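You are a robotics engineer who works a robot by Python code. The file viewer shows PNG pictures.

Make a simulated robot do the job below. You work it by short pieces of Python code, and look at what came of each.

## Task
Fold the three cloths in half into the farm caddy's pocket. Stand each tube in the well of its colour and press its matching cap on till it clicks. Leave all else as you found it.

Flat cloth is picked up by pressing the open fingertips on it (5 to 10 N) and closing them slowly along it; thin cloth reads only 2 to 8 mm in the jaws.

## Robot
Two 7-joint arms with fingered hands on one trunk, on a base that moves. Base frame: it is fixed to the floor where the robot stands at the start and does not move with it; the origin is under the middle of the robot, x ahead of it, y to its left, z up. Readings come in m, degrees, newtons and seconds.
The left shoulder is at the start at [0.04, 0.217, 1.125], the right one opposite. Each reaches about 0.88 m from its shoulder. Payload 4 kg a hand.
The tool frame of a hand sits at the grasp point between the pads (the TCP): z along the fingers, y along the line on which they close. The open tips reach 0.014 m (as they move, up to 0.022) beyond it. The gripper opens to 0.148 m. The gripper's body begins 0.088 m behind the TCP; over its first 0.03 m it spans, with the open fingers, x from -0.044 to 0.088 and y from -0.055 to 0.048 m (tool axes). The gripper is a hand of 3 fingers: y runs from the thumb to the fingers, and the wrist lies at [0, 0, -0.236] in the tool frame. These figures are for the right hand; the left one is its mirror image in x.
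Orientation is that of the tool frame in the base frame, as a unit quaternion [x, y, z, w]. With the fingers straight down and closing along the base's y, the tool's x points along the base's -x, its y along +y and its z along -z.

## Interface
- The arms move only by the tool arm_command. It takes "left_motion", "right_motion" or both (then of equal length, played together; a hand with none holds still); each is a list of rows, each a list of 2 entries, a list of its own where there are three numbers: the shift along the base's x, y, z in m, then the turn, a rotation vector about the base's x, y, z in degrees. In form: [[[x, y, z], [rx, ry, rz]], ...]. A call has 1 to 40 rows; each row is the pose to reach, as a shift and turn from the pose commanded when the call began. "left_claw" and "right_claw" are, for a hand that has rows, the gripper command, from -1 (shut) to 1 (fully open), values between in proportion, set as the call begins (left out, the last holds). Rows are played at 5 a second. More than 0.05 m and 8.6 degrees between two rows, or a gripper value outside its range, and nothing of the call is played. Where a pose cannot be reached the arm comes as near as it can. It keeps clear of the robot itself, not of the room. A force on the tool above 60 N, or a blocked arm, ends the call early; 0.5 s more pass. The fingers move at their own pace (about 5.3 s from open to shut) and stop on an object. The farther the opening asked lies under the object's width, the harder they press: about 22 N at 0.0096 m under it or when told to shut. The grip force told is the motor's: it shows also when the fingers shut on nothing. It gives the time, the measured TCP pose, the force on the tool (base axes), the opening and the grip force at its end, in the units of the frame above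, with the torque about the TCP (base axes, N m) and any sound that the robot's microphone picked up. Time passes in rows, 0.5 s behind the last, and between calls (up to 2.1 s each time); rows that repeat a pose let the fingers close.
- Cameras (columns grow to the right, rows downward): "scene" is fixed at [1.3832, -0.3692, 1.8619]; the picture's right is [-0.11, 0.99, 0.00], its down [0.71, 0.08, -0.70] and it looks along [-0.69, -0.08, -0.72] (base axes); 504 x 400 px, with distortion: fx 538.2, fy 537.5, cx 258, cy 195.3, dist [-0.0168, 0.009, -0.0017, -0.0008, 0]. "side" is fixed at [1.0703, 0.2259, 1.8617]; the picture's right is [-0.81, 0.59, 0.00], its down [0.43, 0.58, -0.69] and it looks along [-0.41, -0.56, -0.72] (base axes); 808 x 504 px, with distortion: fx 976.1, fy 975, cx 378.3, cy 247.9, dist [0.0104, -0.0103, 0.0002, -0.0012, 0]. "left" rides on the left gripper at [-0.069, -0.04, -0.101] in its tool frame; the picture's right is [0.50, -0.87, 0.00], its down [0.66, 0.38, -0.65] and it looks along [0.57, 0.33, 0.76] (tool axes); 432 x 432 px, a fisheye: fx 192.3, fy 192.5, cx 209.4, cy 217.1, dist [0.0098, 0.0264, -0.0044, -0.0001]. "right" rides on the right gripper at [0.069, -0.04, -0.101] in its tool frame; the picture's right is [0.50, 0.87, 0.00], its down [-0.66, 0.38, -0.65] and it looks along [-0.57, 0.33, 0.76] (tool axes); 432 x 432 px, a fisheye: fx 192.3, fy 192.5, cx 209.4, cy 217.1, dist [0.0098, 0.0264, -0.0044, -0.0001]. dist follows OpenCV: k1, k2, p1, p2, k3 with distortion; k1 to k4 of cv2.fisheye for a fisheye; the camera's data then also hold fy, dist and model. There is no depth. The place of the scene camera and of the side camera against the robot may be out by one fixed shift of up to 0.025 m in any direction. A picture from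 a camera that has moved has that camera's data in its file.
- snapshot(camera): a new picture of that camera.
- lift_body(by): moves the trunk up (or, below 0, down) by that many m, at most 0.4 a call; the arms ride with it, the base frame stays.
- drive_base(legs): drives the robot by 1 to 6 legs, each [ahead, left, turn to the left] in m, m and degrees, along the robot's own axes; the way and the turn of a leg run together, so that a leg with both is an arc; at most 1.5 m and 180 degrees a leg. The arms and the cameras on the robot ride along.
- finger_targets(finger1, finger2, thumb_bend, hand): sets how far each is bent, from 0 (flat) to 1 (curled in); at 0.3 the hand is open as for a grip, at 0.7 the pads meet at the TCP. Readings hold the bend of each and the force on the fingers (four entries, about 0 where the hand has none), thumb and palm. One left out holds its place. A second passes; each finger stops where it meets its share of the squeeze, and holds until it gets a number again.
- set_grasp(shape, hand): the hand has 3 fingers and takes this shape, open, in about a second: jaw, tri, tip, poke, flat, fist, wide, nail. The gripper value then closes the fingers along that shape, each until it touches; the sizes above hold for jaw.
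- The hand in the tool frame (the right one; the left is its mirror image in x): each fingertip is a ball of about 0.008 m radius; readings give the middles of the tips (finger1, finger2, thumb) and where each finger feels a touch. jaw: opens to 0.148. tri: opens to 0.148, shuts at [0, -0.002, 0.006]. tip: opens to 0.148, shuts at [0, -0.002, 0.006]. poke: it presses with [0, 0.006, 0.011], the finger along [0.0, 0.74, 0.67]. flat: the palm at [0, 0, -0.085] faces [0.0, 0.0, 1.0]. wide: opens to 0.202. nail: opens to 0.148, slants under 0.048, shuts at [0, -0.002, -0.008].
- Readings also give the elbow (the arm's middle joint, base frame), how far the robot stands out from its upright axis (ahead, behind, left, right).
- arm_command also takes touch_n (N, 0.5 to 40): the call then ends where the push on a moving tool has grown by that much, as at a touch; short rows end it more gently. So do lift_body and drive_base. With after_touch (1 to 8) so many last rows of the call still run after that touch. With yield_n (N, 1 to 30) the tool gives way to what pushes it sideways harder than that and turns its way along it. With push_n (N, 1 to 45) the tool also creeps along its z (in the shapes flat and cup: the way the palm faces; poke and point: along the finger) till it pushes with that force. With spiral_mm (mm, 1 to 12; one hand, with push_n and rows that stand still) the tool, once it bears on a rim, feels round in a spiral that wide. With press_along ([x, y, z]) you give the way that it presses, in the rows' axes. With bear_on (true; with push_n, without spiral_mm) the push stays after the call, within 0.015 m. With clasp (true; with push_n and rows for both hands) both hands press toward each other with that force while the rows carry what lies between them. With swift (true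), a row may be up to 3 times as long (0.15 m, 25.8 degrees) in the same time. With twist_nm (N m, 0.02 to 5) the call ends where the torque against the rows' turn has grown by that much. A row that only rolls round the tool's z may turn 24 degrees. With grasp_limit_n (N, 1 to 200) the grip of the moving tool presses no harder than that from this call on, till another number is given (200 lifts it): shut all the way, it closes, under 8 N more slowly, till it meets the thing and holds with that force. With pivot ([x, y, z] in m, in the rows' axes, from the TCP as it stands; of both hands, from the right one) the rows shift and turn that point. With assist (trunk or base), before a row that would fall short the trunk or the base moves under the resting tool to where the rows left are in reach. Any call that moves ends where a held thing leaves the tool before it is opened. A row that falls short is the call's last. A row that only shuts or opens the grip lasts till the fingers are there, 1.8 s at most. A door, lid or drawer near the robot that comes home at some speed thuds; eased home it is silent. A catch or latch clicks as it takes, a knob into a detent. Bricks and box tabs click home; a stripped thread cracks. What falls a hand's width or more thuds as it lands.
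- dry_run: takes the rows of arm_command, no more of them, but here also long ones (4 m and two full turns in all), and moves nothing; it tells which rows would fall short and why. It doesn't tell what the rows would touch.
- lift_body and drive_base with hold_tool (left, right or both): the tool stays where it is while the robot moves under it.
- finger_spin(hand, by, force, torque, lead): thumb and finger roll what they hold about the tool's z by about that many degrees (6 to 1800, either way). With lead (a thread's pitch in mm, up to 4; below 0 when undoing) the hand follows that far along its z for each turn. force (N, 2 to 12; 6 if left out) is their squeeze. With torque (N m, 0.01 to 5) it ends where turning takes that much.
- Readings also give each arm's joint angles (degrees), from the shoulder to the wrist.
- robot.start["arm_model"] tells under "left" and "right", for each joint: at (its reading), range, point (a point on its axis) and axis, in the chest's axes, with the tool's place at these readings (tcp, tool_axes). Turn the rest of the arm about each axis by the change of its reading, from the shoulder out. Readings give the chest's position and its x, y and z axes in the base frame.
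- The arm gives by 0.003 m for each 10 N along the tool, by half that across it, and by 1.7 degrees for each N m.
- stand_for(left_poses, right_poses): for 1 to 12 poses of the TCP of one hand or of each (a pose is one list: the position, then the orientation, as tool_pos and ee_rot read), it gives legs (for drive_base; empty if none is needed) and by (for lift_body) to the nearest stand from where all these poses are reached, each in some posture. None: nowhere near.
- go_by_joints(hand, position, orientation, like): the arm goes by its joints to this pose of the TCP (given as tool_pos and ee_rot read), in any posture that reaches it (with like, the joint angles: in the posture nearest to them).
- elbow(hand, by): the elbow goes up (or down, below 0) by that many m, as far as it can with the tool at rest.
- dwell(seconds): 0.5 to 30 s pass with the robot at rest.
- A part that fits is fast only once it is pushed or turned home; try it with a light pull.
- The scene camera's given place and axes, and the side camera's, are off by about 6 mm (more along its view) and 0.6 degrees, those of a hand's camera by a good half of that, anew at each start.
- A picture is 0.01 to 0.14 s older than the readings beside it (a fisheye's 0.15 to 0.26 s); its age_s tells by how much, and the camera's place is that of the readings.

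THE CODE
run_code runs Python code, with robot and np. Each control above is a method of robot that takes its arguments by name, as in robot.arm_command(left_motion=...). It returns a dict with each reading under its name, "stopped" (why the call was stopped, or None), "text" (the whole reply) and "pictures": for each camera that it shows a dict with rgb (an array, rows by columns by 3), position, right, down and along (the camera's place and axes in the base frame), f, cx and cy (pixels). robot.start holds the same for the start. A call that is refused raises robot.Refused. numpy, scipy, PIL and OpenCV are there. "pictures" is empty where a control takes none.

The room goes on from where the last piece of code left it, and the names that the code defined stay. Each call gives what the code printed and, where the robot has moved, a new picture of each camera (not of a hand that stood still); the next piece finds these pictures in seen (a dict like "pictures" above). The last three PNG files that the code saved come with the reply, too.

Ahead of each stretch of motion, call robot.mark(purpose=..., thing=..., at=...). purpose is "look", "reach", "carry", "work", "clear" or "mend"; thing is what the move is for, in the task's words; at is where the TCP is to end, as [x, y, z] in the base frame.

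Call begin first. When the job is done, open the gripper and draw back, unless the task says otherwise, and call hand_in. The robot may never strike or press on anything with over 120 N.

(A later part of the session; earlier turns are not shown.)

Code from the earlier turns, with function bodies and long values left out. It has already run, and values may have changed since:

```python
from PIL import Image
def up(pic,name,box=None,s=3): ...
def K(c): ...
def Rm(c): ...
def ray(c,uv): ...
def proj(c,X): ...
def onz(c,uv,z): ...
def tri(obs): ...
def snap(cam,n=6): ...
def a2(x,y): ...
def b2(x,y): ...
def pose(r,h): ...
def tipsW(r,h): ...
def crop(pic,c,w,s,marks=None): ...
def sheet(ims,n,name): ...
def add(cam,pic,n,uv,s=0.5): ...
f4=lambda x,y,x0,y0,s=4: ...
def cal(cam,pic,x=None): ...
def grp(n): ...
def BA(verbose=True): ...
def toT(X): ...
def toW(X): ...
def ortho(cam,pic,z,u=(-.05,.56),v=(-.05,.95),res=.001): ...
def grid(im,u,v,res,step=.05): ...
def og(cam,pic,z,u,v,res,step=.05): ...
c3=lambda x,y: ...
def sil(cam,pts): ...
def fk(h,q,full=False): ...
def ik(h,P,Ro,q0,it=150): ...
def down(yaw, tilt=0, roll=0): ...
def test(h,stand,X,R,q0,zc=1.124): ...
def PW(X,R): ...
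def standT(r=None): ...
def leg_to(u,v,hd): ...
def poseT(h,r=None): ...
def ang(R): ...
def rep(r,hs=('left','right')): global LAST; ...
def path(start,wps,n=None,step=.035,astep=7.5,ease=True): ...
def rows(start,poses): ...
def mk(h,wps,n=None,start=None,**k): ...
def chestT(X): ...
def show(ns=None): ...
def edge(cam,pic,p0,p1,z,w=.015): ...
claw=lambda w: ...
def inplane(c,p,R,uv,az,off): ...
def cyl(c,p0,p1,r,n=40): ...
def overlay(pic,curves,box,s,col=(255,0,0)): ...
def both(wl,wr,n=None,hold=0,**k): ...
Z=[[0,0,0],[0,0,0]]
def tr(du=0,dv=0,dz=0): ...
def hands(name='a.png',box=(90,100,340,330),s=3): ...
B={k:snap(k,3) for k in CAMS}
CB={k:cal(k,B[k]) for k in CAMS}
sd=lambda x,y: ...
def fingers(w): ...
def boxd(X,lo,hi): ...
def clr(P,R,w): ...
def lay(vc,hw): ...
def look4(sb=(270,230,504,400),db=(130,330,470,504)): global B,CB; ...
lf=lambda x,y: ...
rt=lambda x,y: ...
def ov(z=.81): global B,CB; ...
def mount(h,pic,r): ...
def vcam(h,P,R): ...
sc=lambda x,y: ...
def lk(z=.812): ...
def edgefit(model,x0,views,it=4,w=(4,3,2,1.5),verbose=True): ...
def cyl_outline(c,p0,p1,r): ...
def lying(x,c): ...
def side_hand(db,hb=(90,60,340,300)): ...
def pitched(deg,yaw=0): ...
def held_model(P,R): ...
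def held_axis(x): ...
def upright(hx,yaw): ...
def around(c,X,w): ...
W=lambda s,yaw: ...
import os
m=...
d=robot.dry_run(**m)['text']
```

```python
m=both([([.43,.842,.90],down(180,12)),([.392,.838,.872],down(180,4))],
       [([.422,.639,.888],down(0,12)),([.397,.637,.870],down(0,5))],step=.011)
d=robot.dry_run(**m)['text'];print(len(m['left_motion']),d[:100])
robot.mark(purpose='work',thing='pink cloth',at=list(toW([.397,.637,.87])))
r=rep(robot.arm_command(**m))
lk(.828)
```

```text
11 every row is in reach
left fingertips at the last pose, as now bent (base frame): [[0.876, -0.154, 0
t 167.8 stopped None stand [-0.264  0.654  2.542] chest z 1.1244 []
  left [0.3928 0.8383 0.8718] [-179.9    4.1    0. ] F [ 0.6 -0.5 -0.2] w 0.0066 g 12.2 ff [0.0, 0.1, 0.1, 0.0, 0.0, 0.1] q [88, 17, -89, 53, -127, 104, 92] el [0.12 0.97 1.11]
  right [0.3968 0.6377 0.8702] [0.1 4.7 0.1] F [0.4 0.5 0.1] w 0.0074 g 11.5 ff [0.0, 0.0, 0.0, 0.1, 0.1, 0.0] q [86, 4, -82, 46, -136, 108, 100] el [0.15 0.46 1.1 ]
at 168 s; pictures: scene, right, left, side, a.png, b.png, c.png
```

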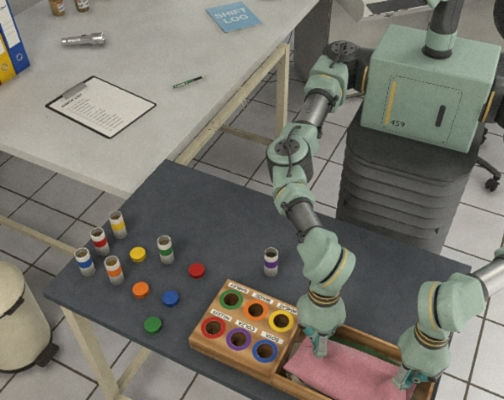

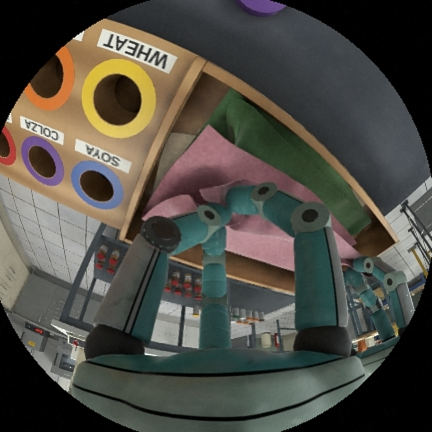

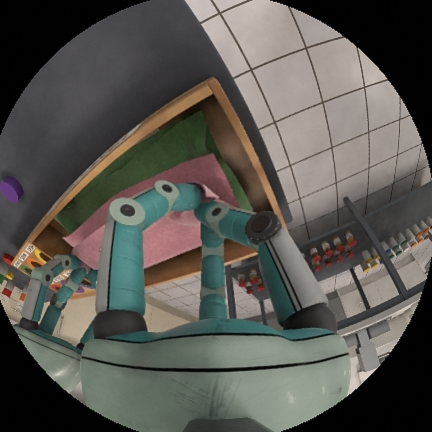

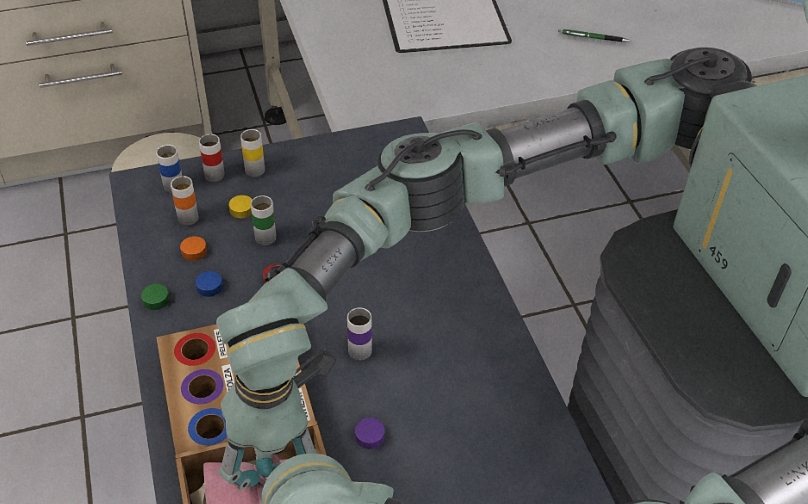

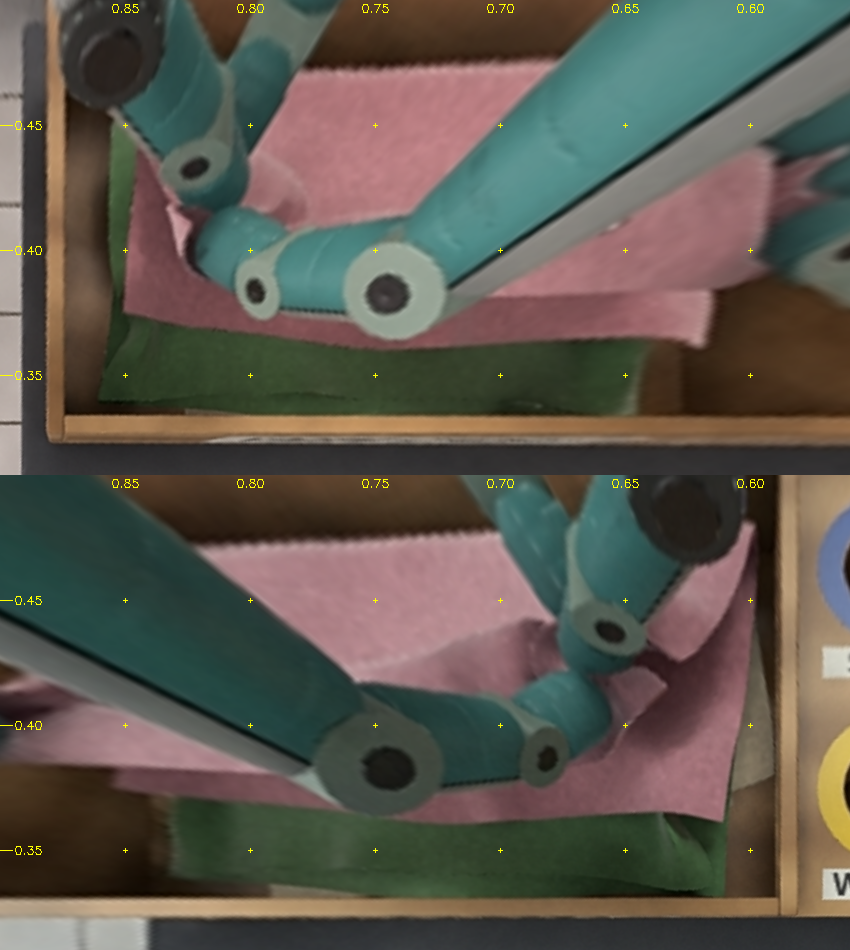

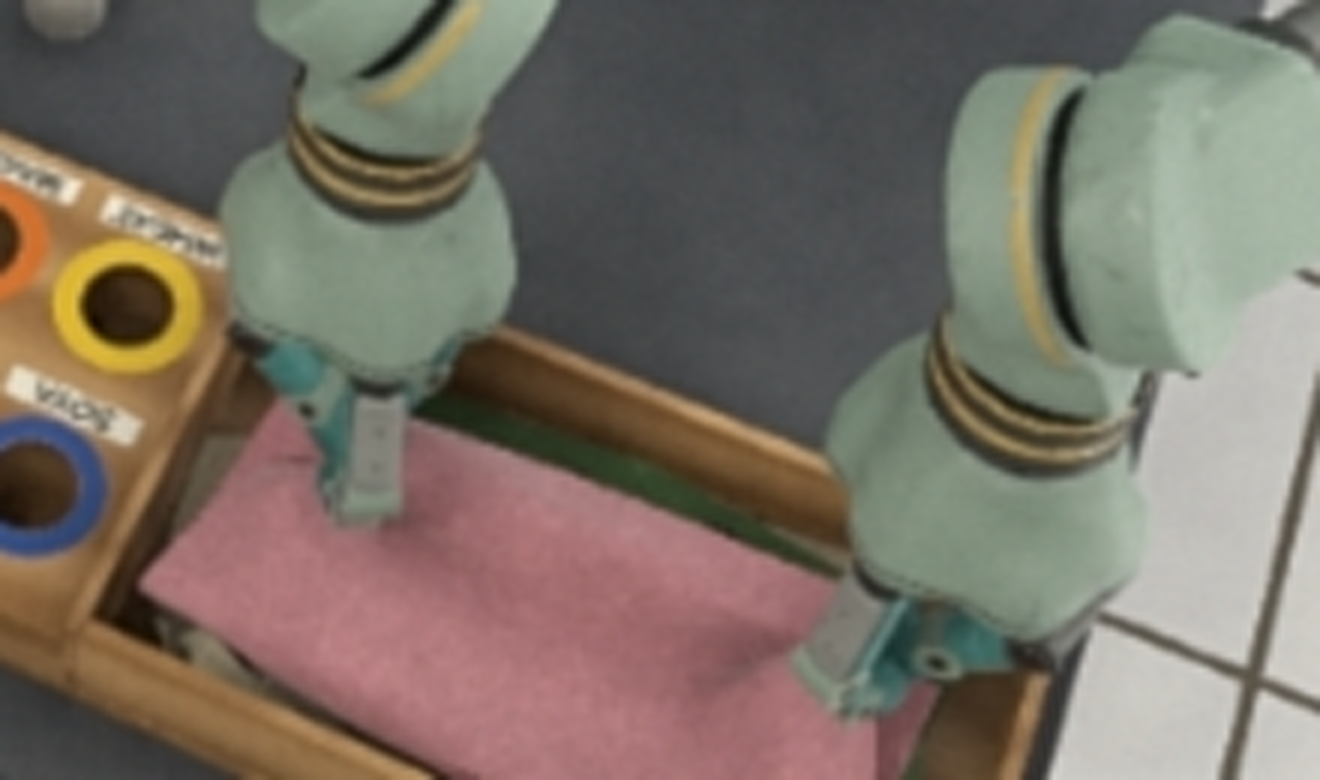

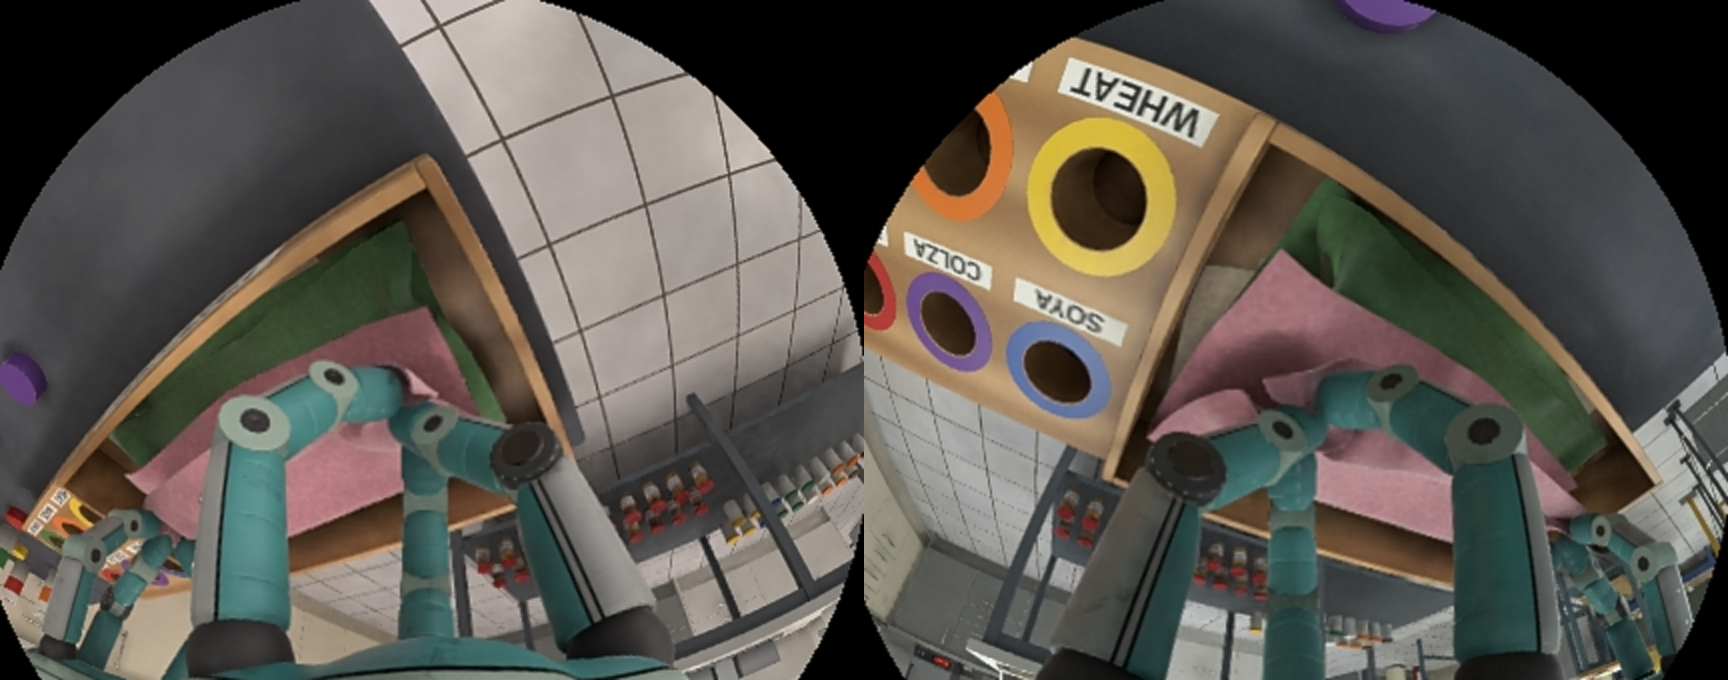

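```python
m=both([([.384,.838,.864],down(180,3))],[([.387,.634,.863],down(0,4))],n=3)
r=rep(robot.arm_command(**m))
robot.mark(purpose='clear',thing='pink cloth',at=list(toW([.37,.62,.93])))
r=rep(robot.arm_command(left_motion=[Z]*4,right_motion=[Z]*4,left_claw=claw(.034),right_claw=claw(.034)))
m=both([([.384,.838,.90],down(180,4)),([.375,.83,.945],down(180,6))],[([.387,.634,.90],down(0,4)),([.37,.62,.945],down(0,6))],step=.022)
r=rep(robot.arm_command(**m))
lk(.83)
```

```text
t 169.1 stopped None stand [-0.264  0.654  2.542] chest z 1.1244 []
  left [0.3834 0.8376 0.864 ] [-179.9    2.9   -0.1] F [ 0.6 -0.1  0.1] w 0.0066 g 12.5 ff [0.0, 0.0, 0.1, 0.0, 0.1, 0.0] q [87, 18, -89, 56, -127, 104, 93] el [0.12 0.97 1.11]
  right [0.3867 0.634  0.8628] [ 0.1  4.3 -0.2] F [0.7 1.3 0.3] w 0.0074 g 12.0 ff [0.0, 0.1, 0.0, 0.1, 0.1, 0.0] q [85, 6, -82, 51, -137, 108, 102] el [0.15 0.45 1.1 ]
t 170.7 stopped None stand [-0.264  0.654  2.542] chest z 1.1244 []
  left [0.3833 0.8378 0.8639] [-179.9    2.9    0.1] F [0.7 0.1 0.2] w 0.0328 g 0.0 ff [0.0, 0.0, 0.1, 0.1, 0.0, 0.0] q [87, 18, -89, 56, -127, 104, 93] el [0.12 0.97 1.11]
  right [0.3868 0.634  0.8629] [ 0.1  4.3 -0. ] F [1.  0.9 0.5] w 0.0343 g 0.1 ff [0.0, 0.0, 0.0, 0.0, 0.0, 0.1] q [85, 6, -82, 51, -137, 108, 102] el [0.15 0.45 1.1 ]
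t 172.4 stopped None stand [-0.264  0.654  2.542] chest z 1.1214 []
  left [0.3747 0.83   0.9453] [-179.8    6.1    0. ] F [-0.3 -0.1 -0.3] w 0.0328 g 0.0 ff [0.0, 0.1, 0.1, 0.0, 0.1, 0.0] q [95, 20, -88, 64, -128, 111, 95] el [0.12 0.99 1.16]
  right [0.3701 0.6199 0.9449] [-0.3  5.9 -0. ] F [ 0.3  0.5 -0.1] w 0.0343 g 0.0 ff [0.0, 0.0, 0.0, 0.0, 0.0, 0.0] q [93, 11, -82, 62, -135, 116, 105] el [0.15 0.42 1.14]
at 172 s; pictures: scene, right, left, side, a.png, b.png, c.png
```

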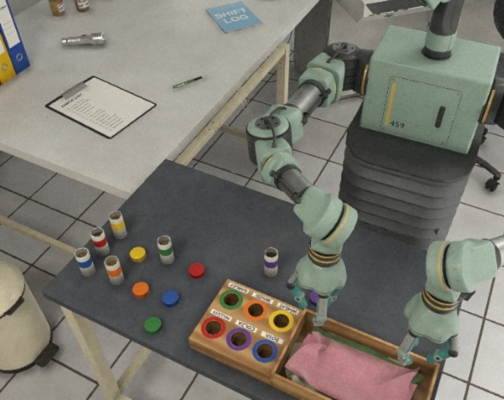

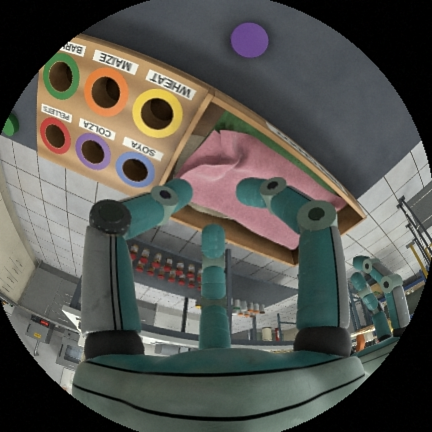

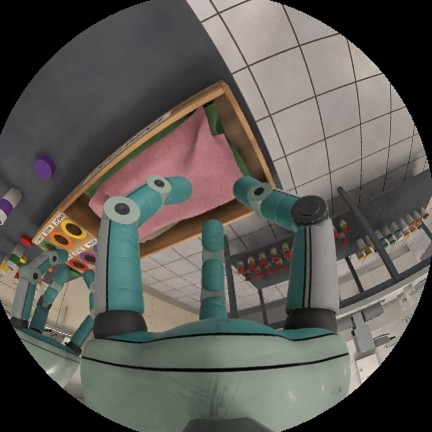

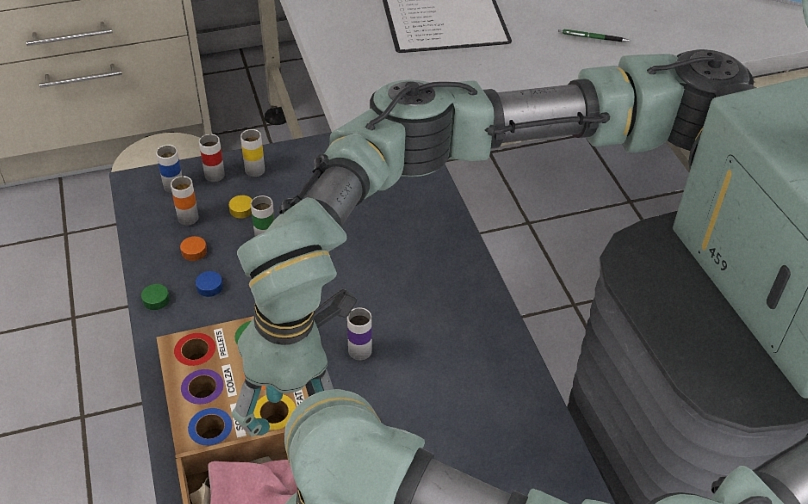

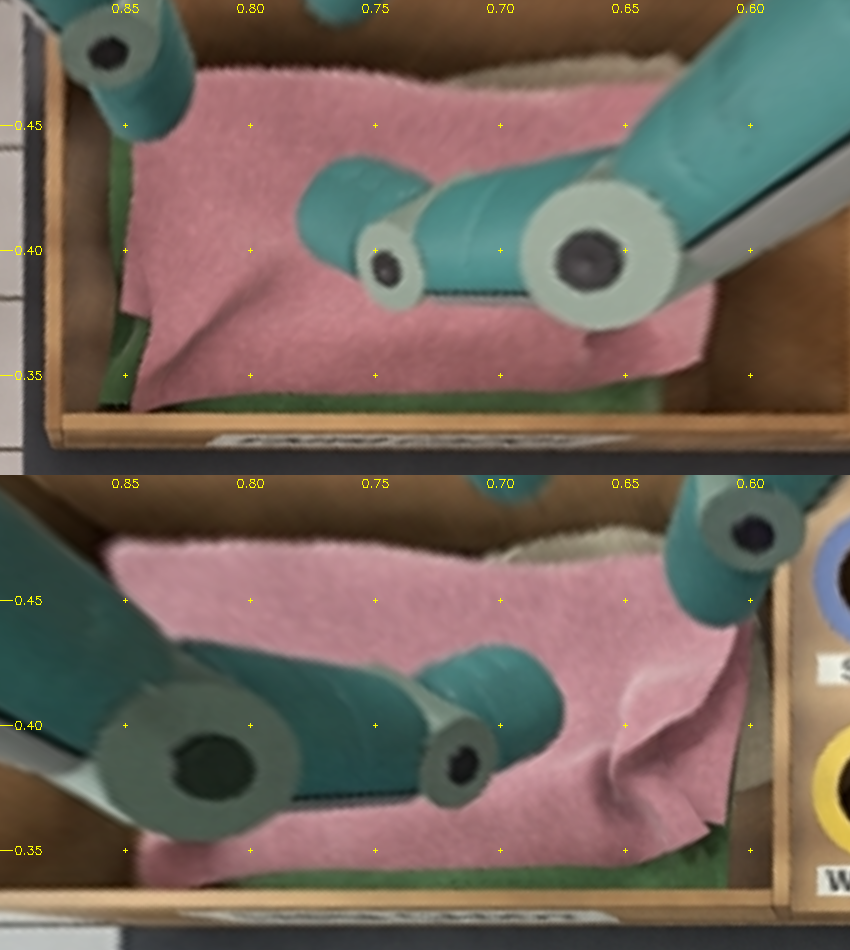

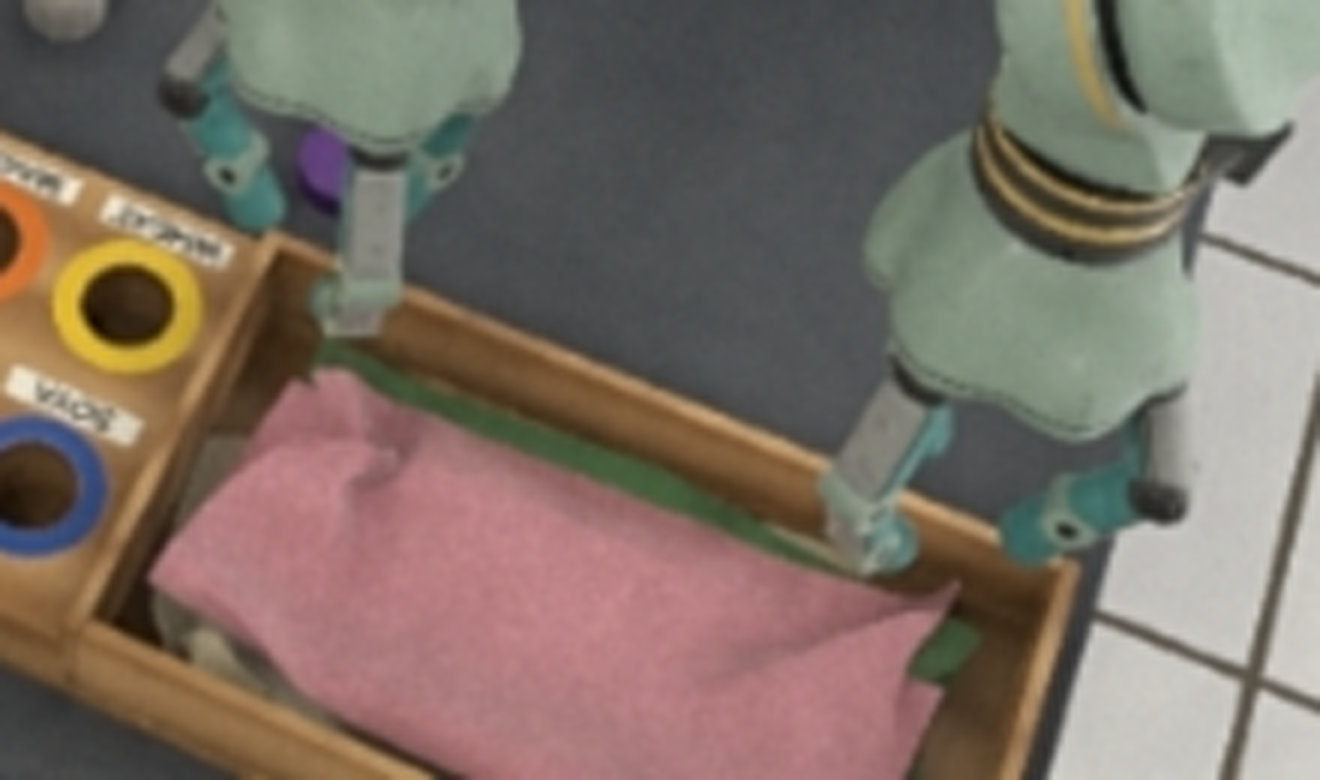

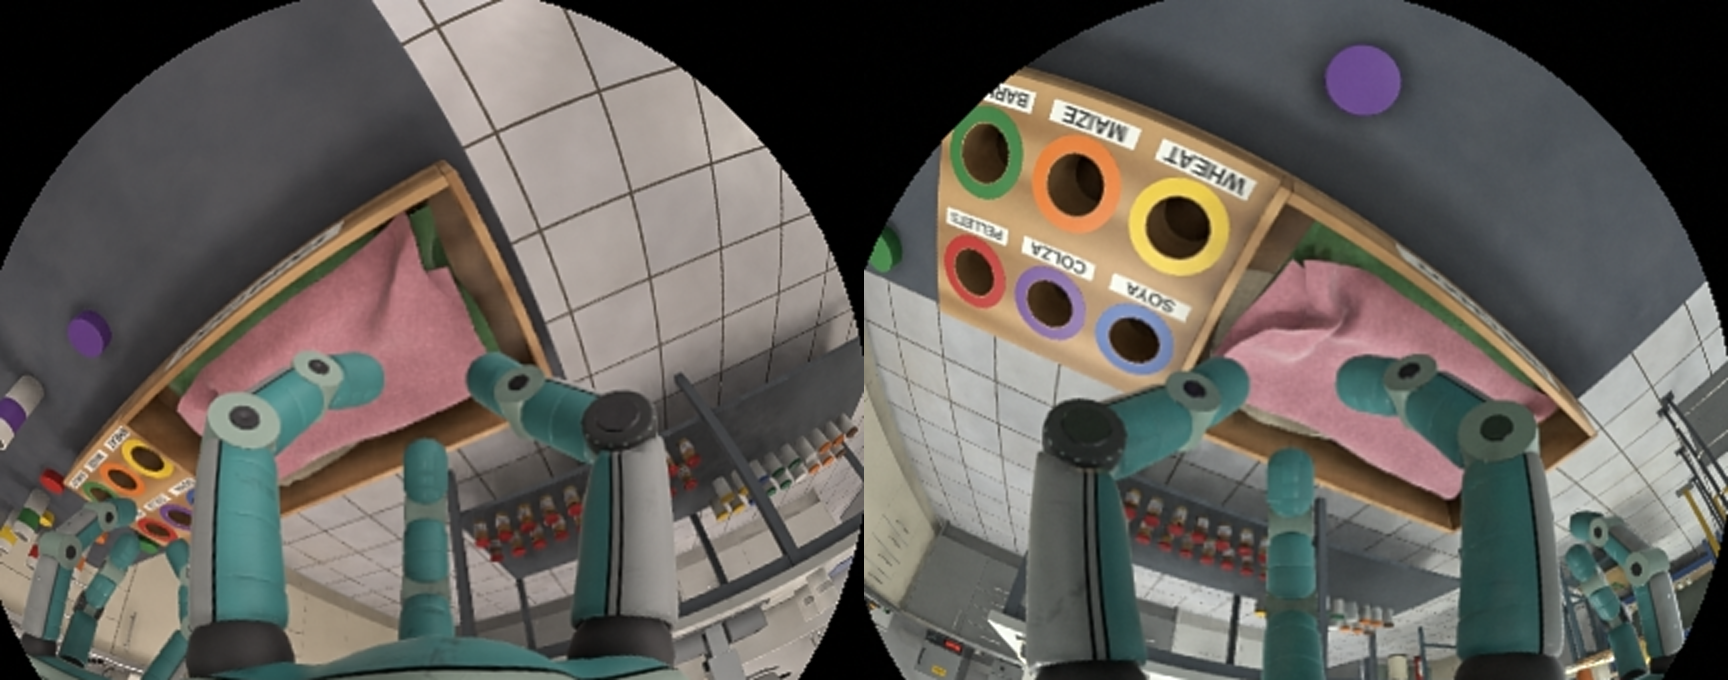

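```python
sc=lambda x,y:(CB['scene'],f4(x,y,260,270,6))
Q={}
for n,o in {'top L':[sc(960,581),lf(407,212)],'low L':[sc(943,688),lf(447,266)],'low R':[sc(290,381),rt(1292,259)],'top R':[sc(318,368),rt(1306,259)],'pleat R':[sc(392,458),rt(1345,315)],'fold L':[lf(470,394),rt(1452,498)]}.items():
    X,e=tri(o);Q[n]=toT(X);print(n,toT(X),e)
print(np.linalg.norm(Q['top L']-Q['low L']),np.linalg.norm(Q['top R']-Q['low R']))
Image.fromarray(np.hstack([overlay(B['left'],[],(150,80,270,220),7),overlay(B['right'],[],(160,100,280,240),7)])).save('a.png')
up(B['side'],'b.png',(170,430,320,504),8)
```

```text
top L [0.3361 0.8484 0.8324] [0.38, 0.69]
low L [0.3754 0.8526 0.8311] [0.13, 0.22]
low R [0.3622 0.6114 0.8245] [0.01, 0.02]
top R [0.3561 0.6182 0.8295] [0.54, 1.06]
pleat R [0.3754 0.6562 0.8267] [0.1, 0.17]
fold L [0.4512 0.827  0.8523] [0.2, 0.15]
0.03950647353395466 0.01038251412184213
at 172 s; pictures: a.png, b.png
```

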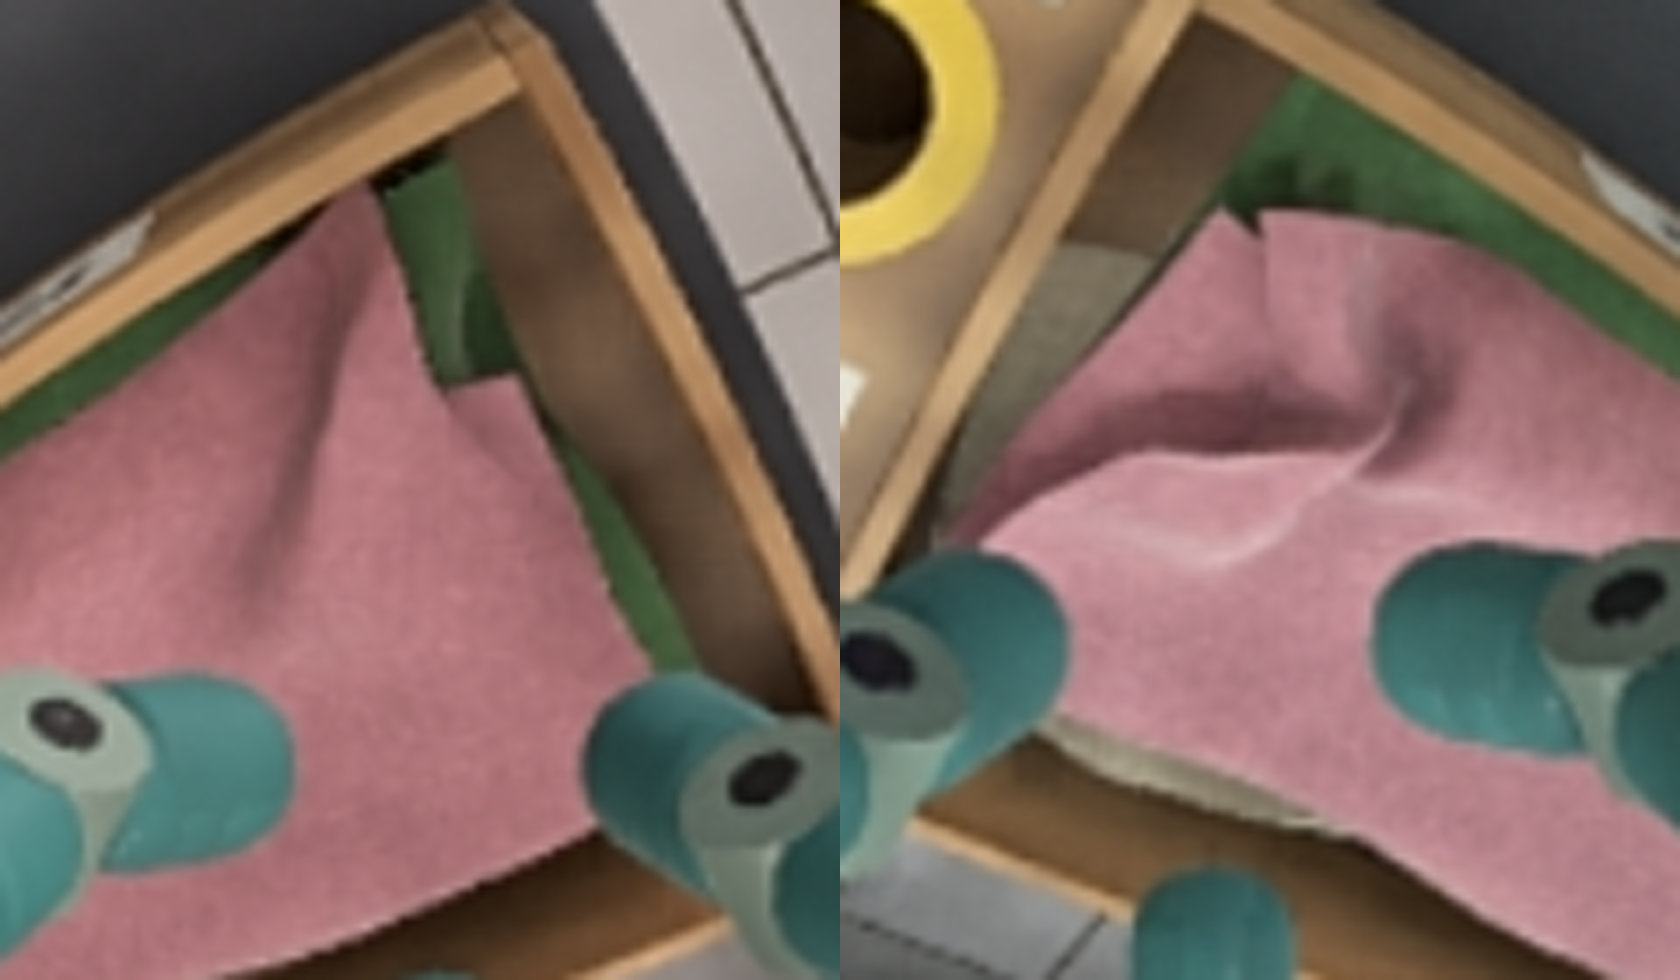

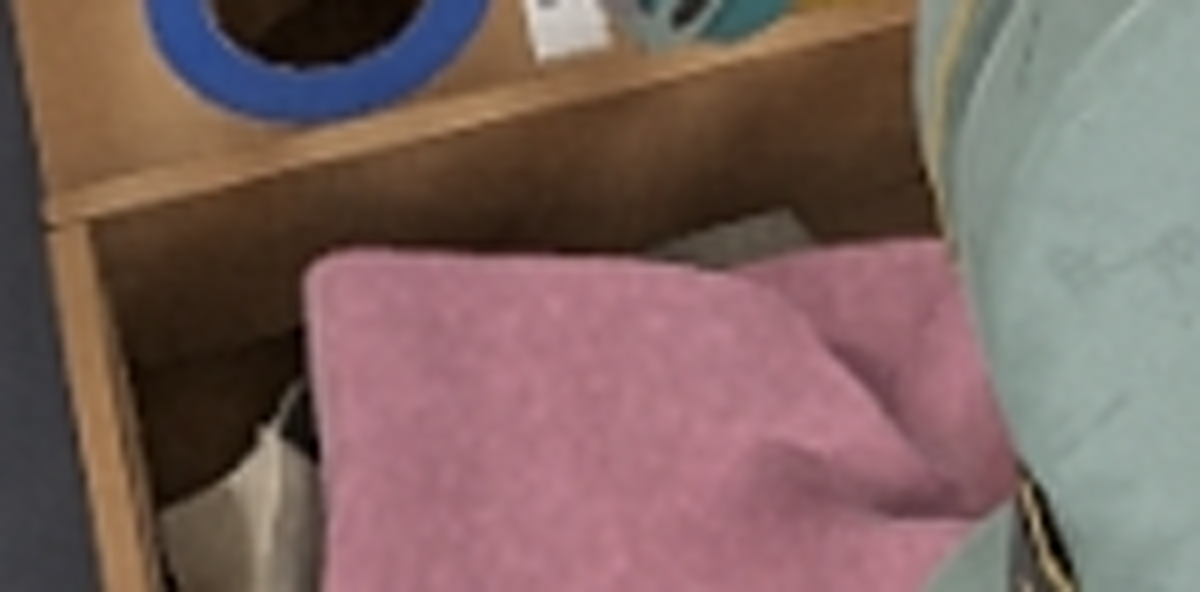

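```python
print(clr([.388,.818,.846],down(180,6),.033),clr([.42,.82,.848],down(180,8),.033))
robot.mark(purpose='mend',thing='pink cloth',at=list(toW([.42,.82,.848])))
r=rep(robot.arm_command(left_motion=mk('left',[([.386,.818,.88],down(180,6)),([.386,.818,.846],down(180,6))],n=6)),['left'])
r=rep(robot.arm_command(left_motion=mk('left',[([.414,.820,.847],down(180,7))],n=5)),['left'])
lk(.83)
```

```text
{'near': 0.014, 'far': 0.057, 'R': 0.194, 'L': 0.02, 'floor': 0.023} {'near': 0.042, 'far': 0.028, 'R': 0.196, 'L': 0.019, 'floor': 0.025}
t 174.2 stopped None stand [-0.264  0.654  2.542] chest z 1.1214 []
  left [0.3863 0.8176 0.8464] [-179.8    6.1    0. ] F [-0.1 -0.3  0.4] w 0.0328 g 0.0 ff [0.1, 0.0, 0.0, 0.1, 0.1, 0.1] q [85, 17, -87, 59, -130, 101, 98] el [0.12 0.97 1.09]
t 176.0 stopped None stand [-0.264  0.654  2.542] chest z 1.1214 []
  left [0.4142 0.8204 0.847 ] [179.6   6.8  -0.1] F [ 0.1 -0.3 -0.3] w 0.0328 g 0.1 ff [0.2, 0.0, 0.0, 0.1, 0.0, 0.0] q [86, 13, -87, 47, -128, 99, 91] el [0.13 0.94 1.1 ]
at 176 s; pictures: scene, left, side, a.png, b.png, c.png
```

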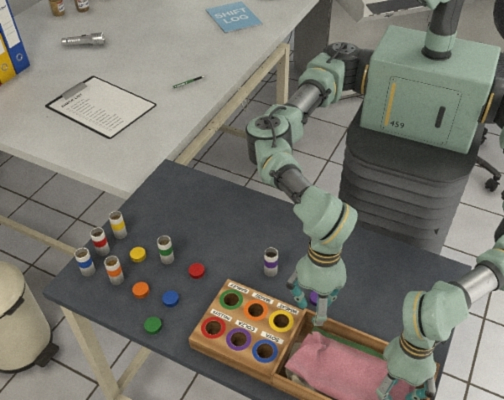

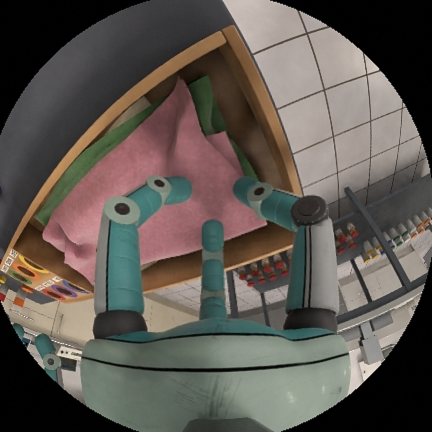

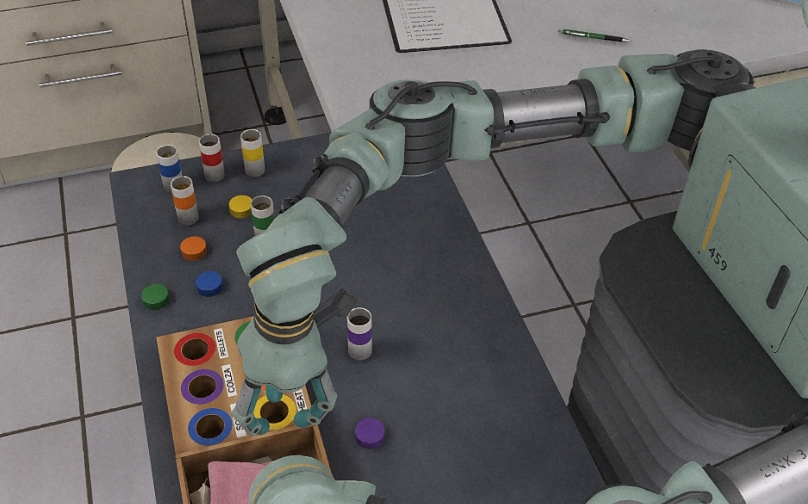

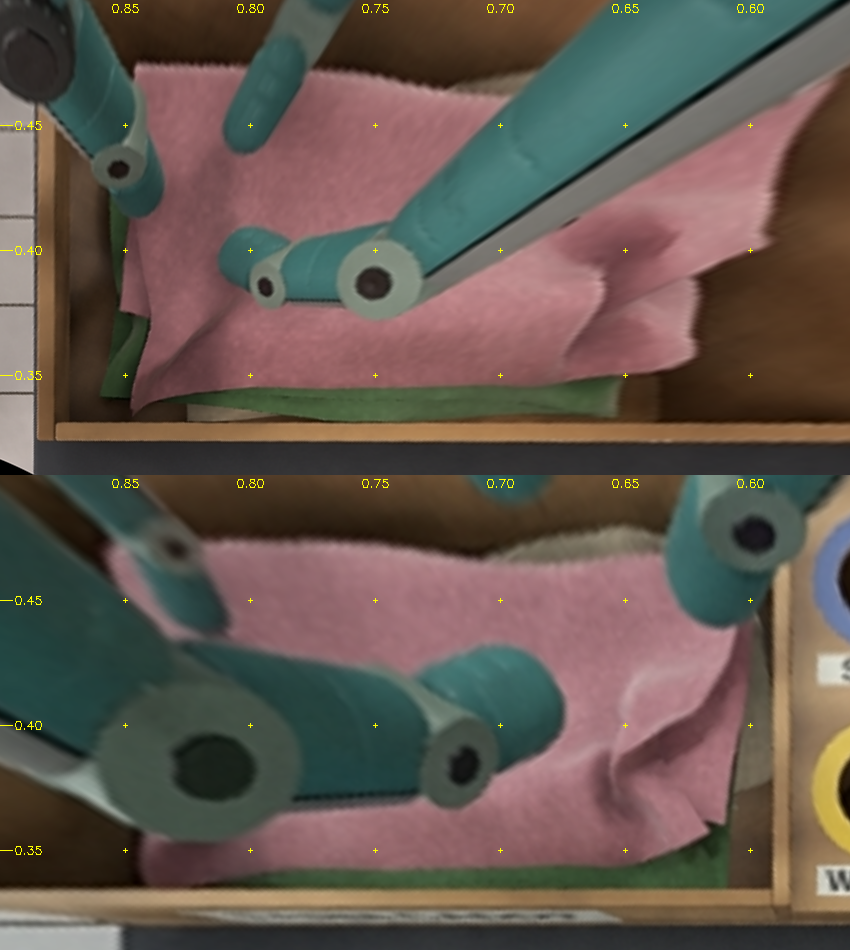

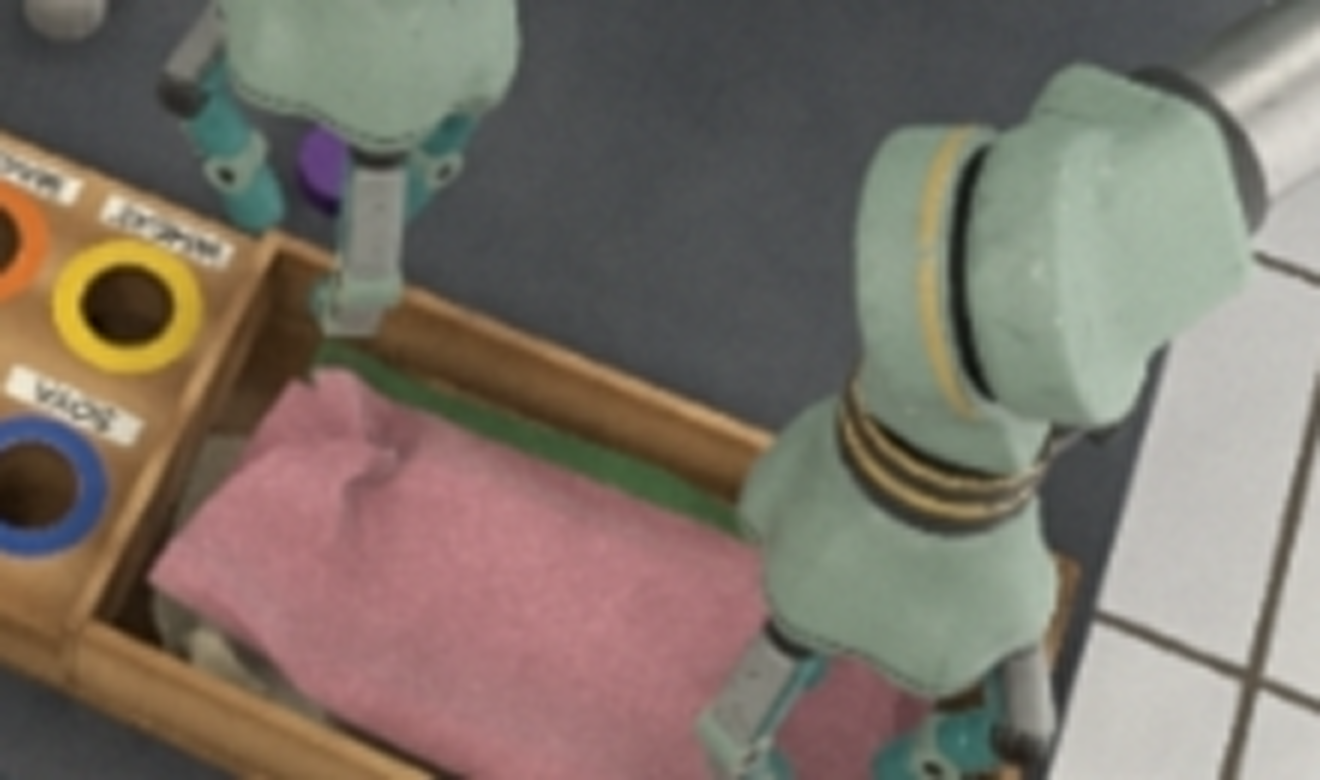

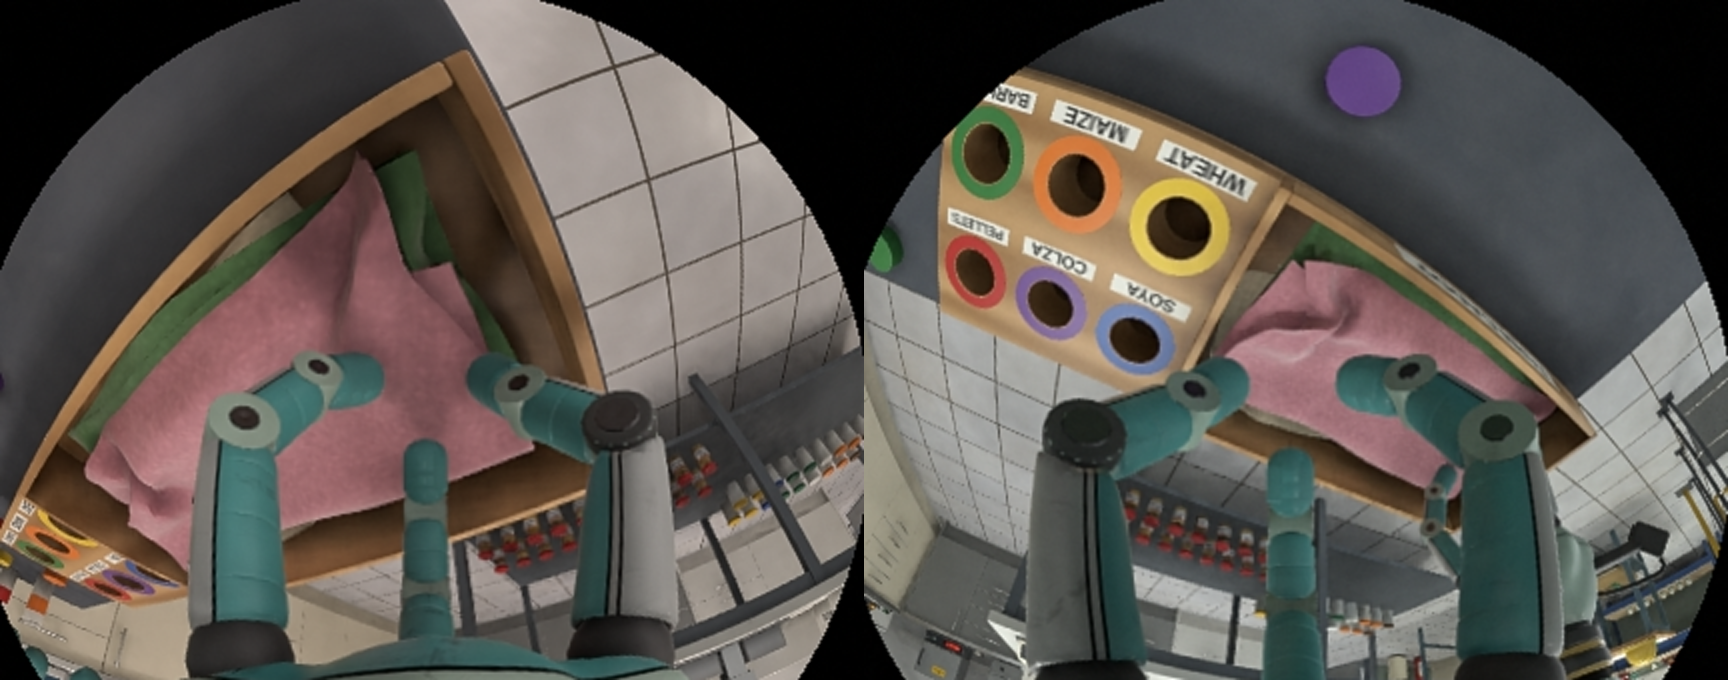

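```python
r=rep(robot.arm_command(left_motion=mk('left',[([.398,.818,.851],down(180,5)),([.388,.818,.848],down(180,4)),([.388,.818,.837],down(180,4))],n=6)),['left'])
r=rep(robot.arm_command(left_motion=mk('left',[([.414,.820,.837],down(180,4))],n=5)),['left'])
ov(.83)
```

```text
t 177.8 stopped None stand [-0.264  0.654  2.542] chest z 1.1214 []
  left [0.3875 0.8178 0.8368] [-179.9    4.1    0.1] F [0.1 0.  0.4] w 0.0328 g 0.1 ff [0.1, 0.0, 0.0, 0.1, 0.0, 0.0] q [85, 15, -88, 54, -128, 101, 95] el [0.12 0.96 1.09]
t 179.3 stopped None stand [-0.264  0.654  2.542] chest z 1.1214 []
  left [0.4146 0.8204 0.8373] [-179.9    3.9    0.1] F [-0.1 -1.2  0.1] w 0.0328 g 0.1 ff [0.1, 0.0, 0.0, 0.0, 0.0, 0.1] q [85, 9, -88, 38, -126, 100, 86] el [0.13 0.92 1.09]
at 179 s; pictures: scene, left, side, a.png
```

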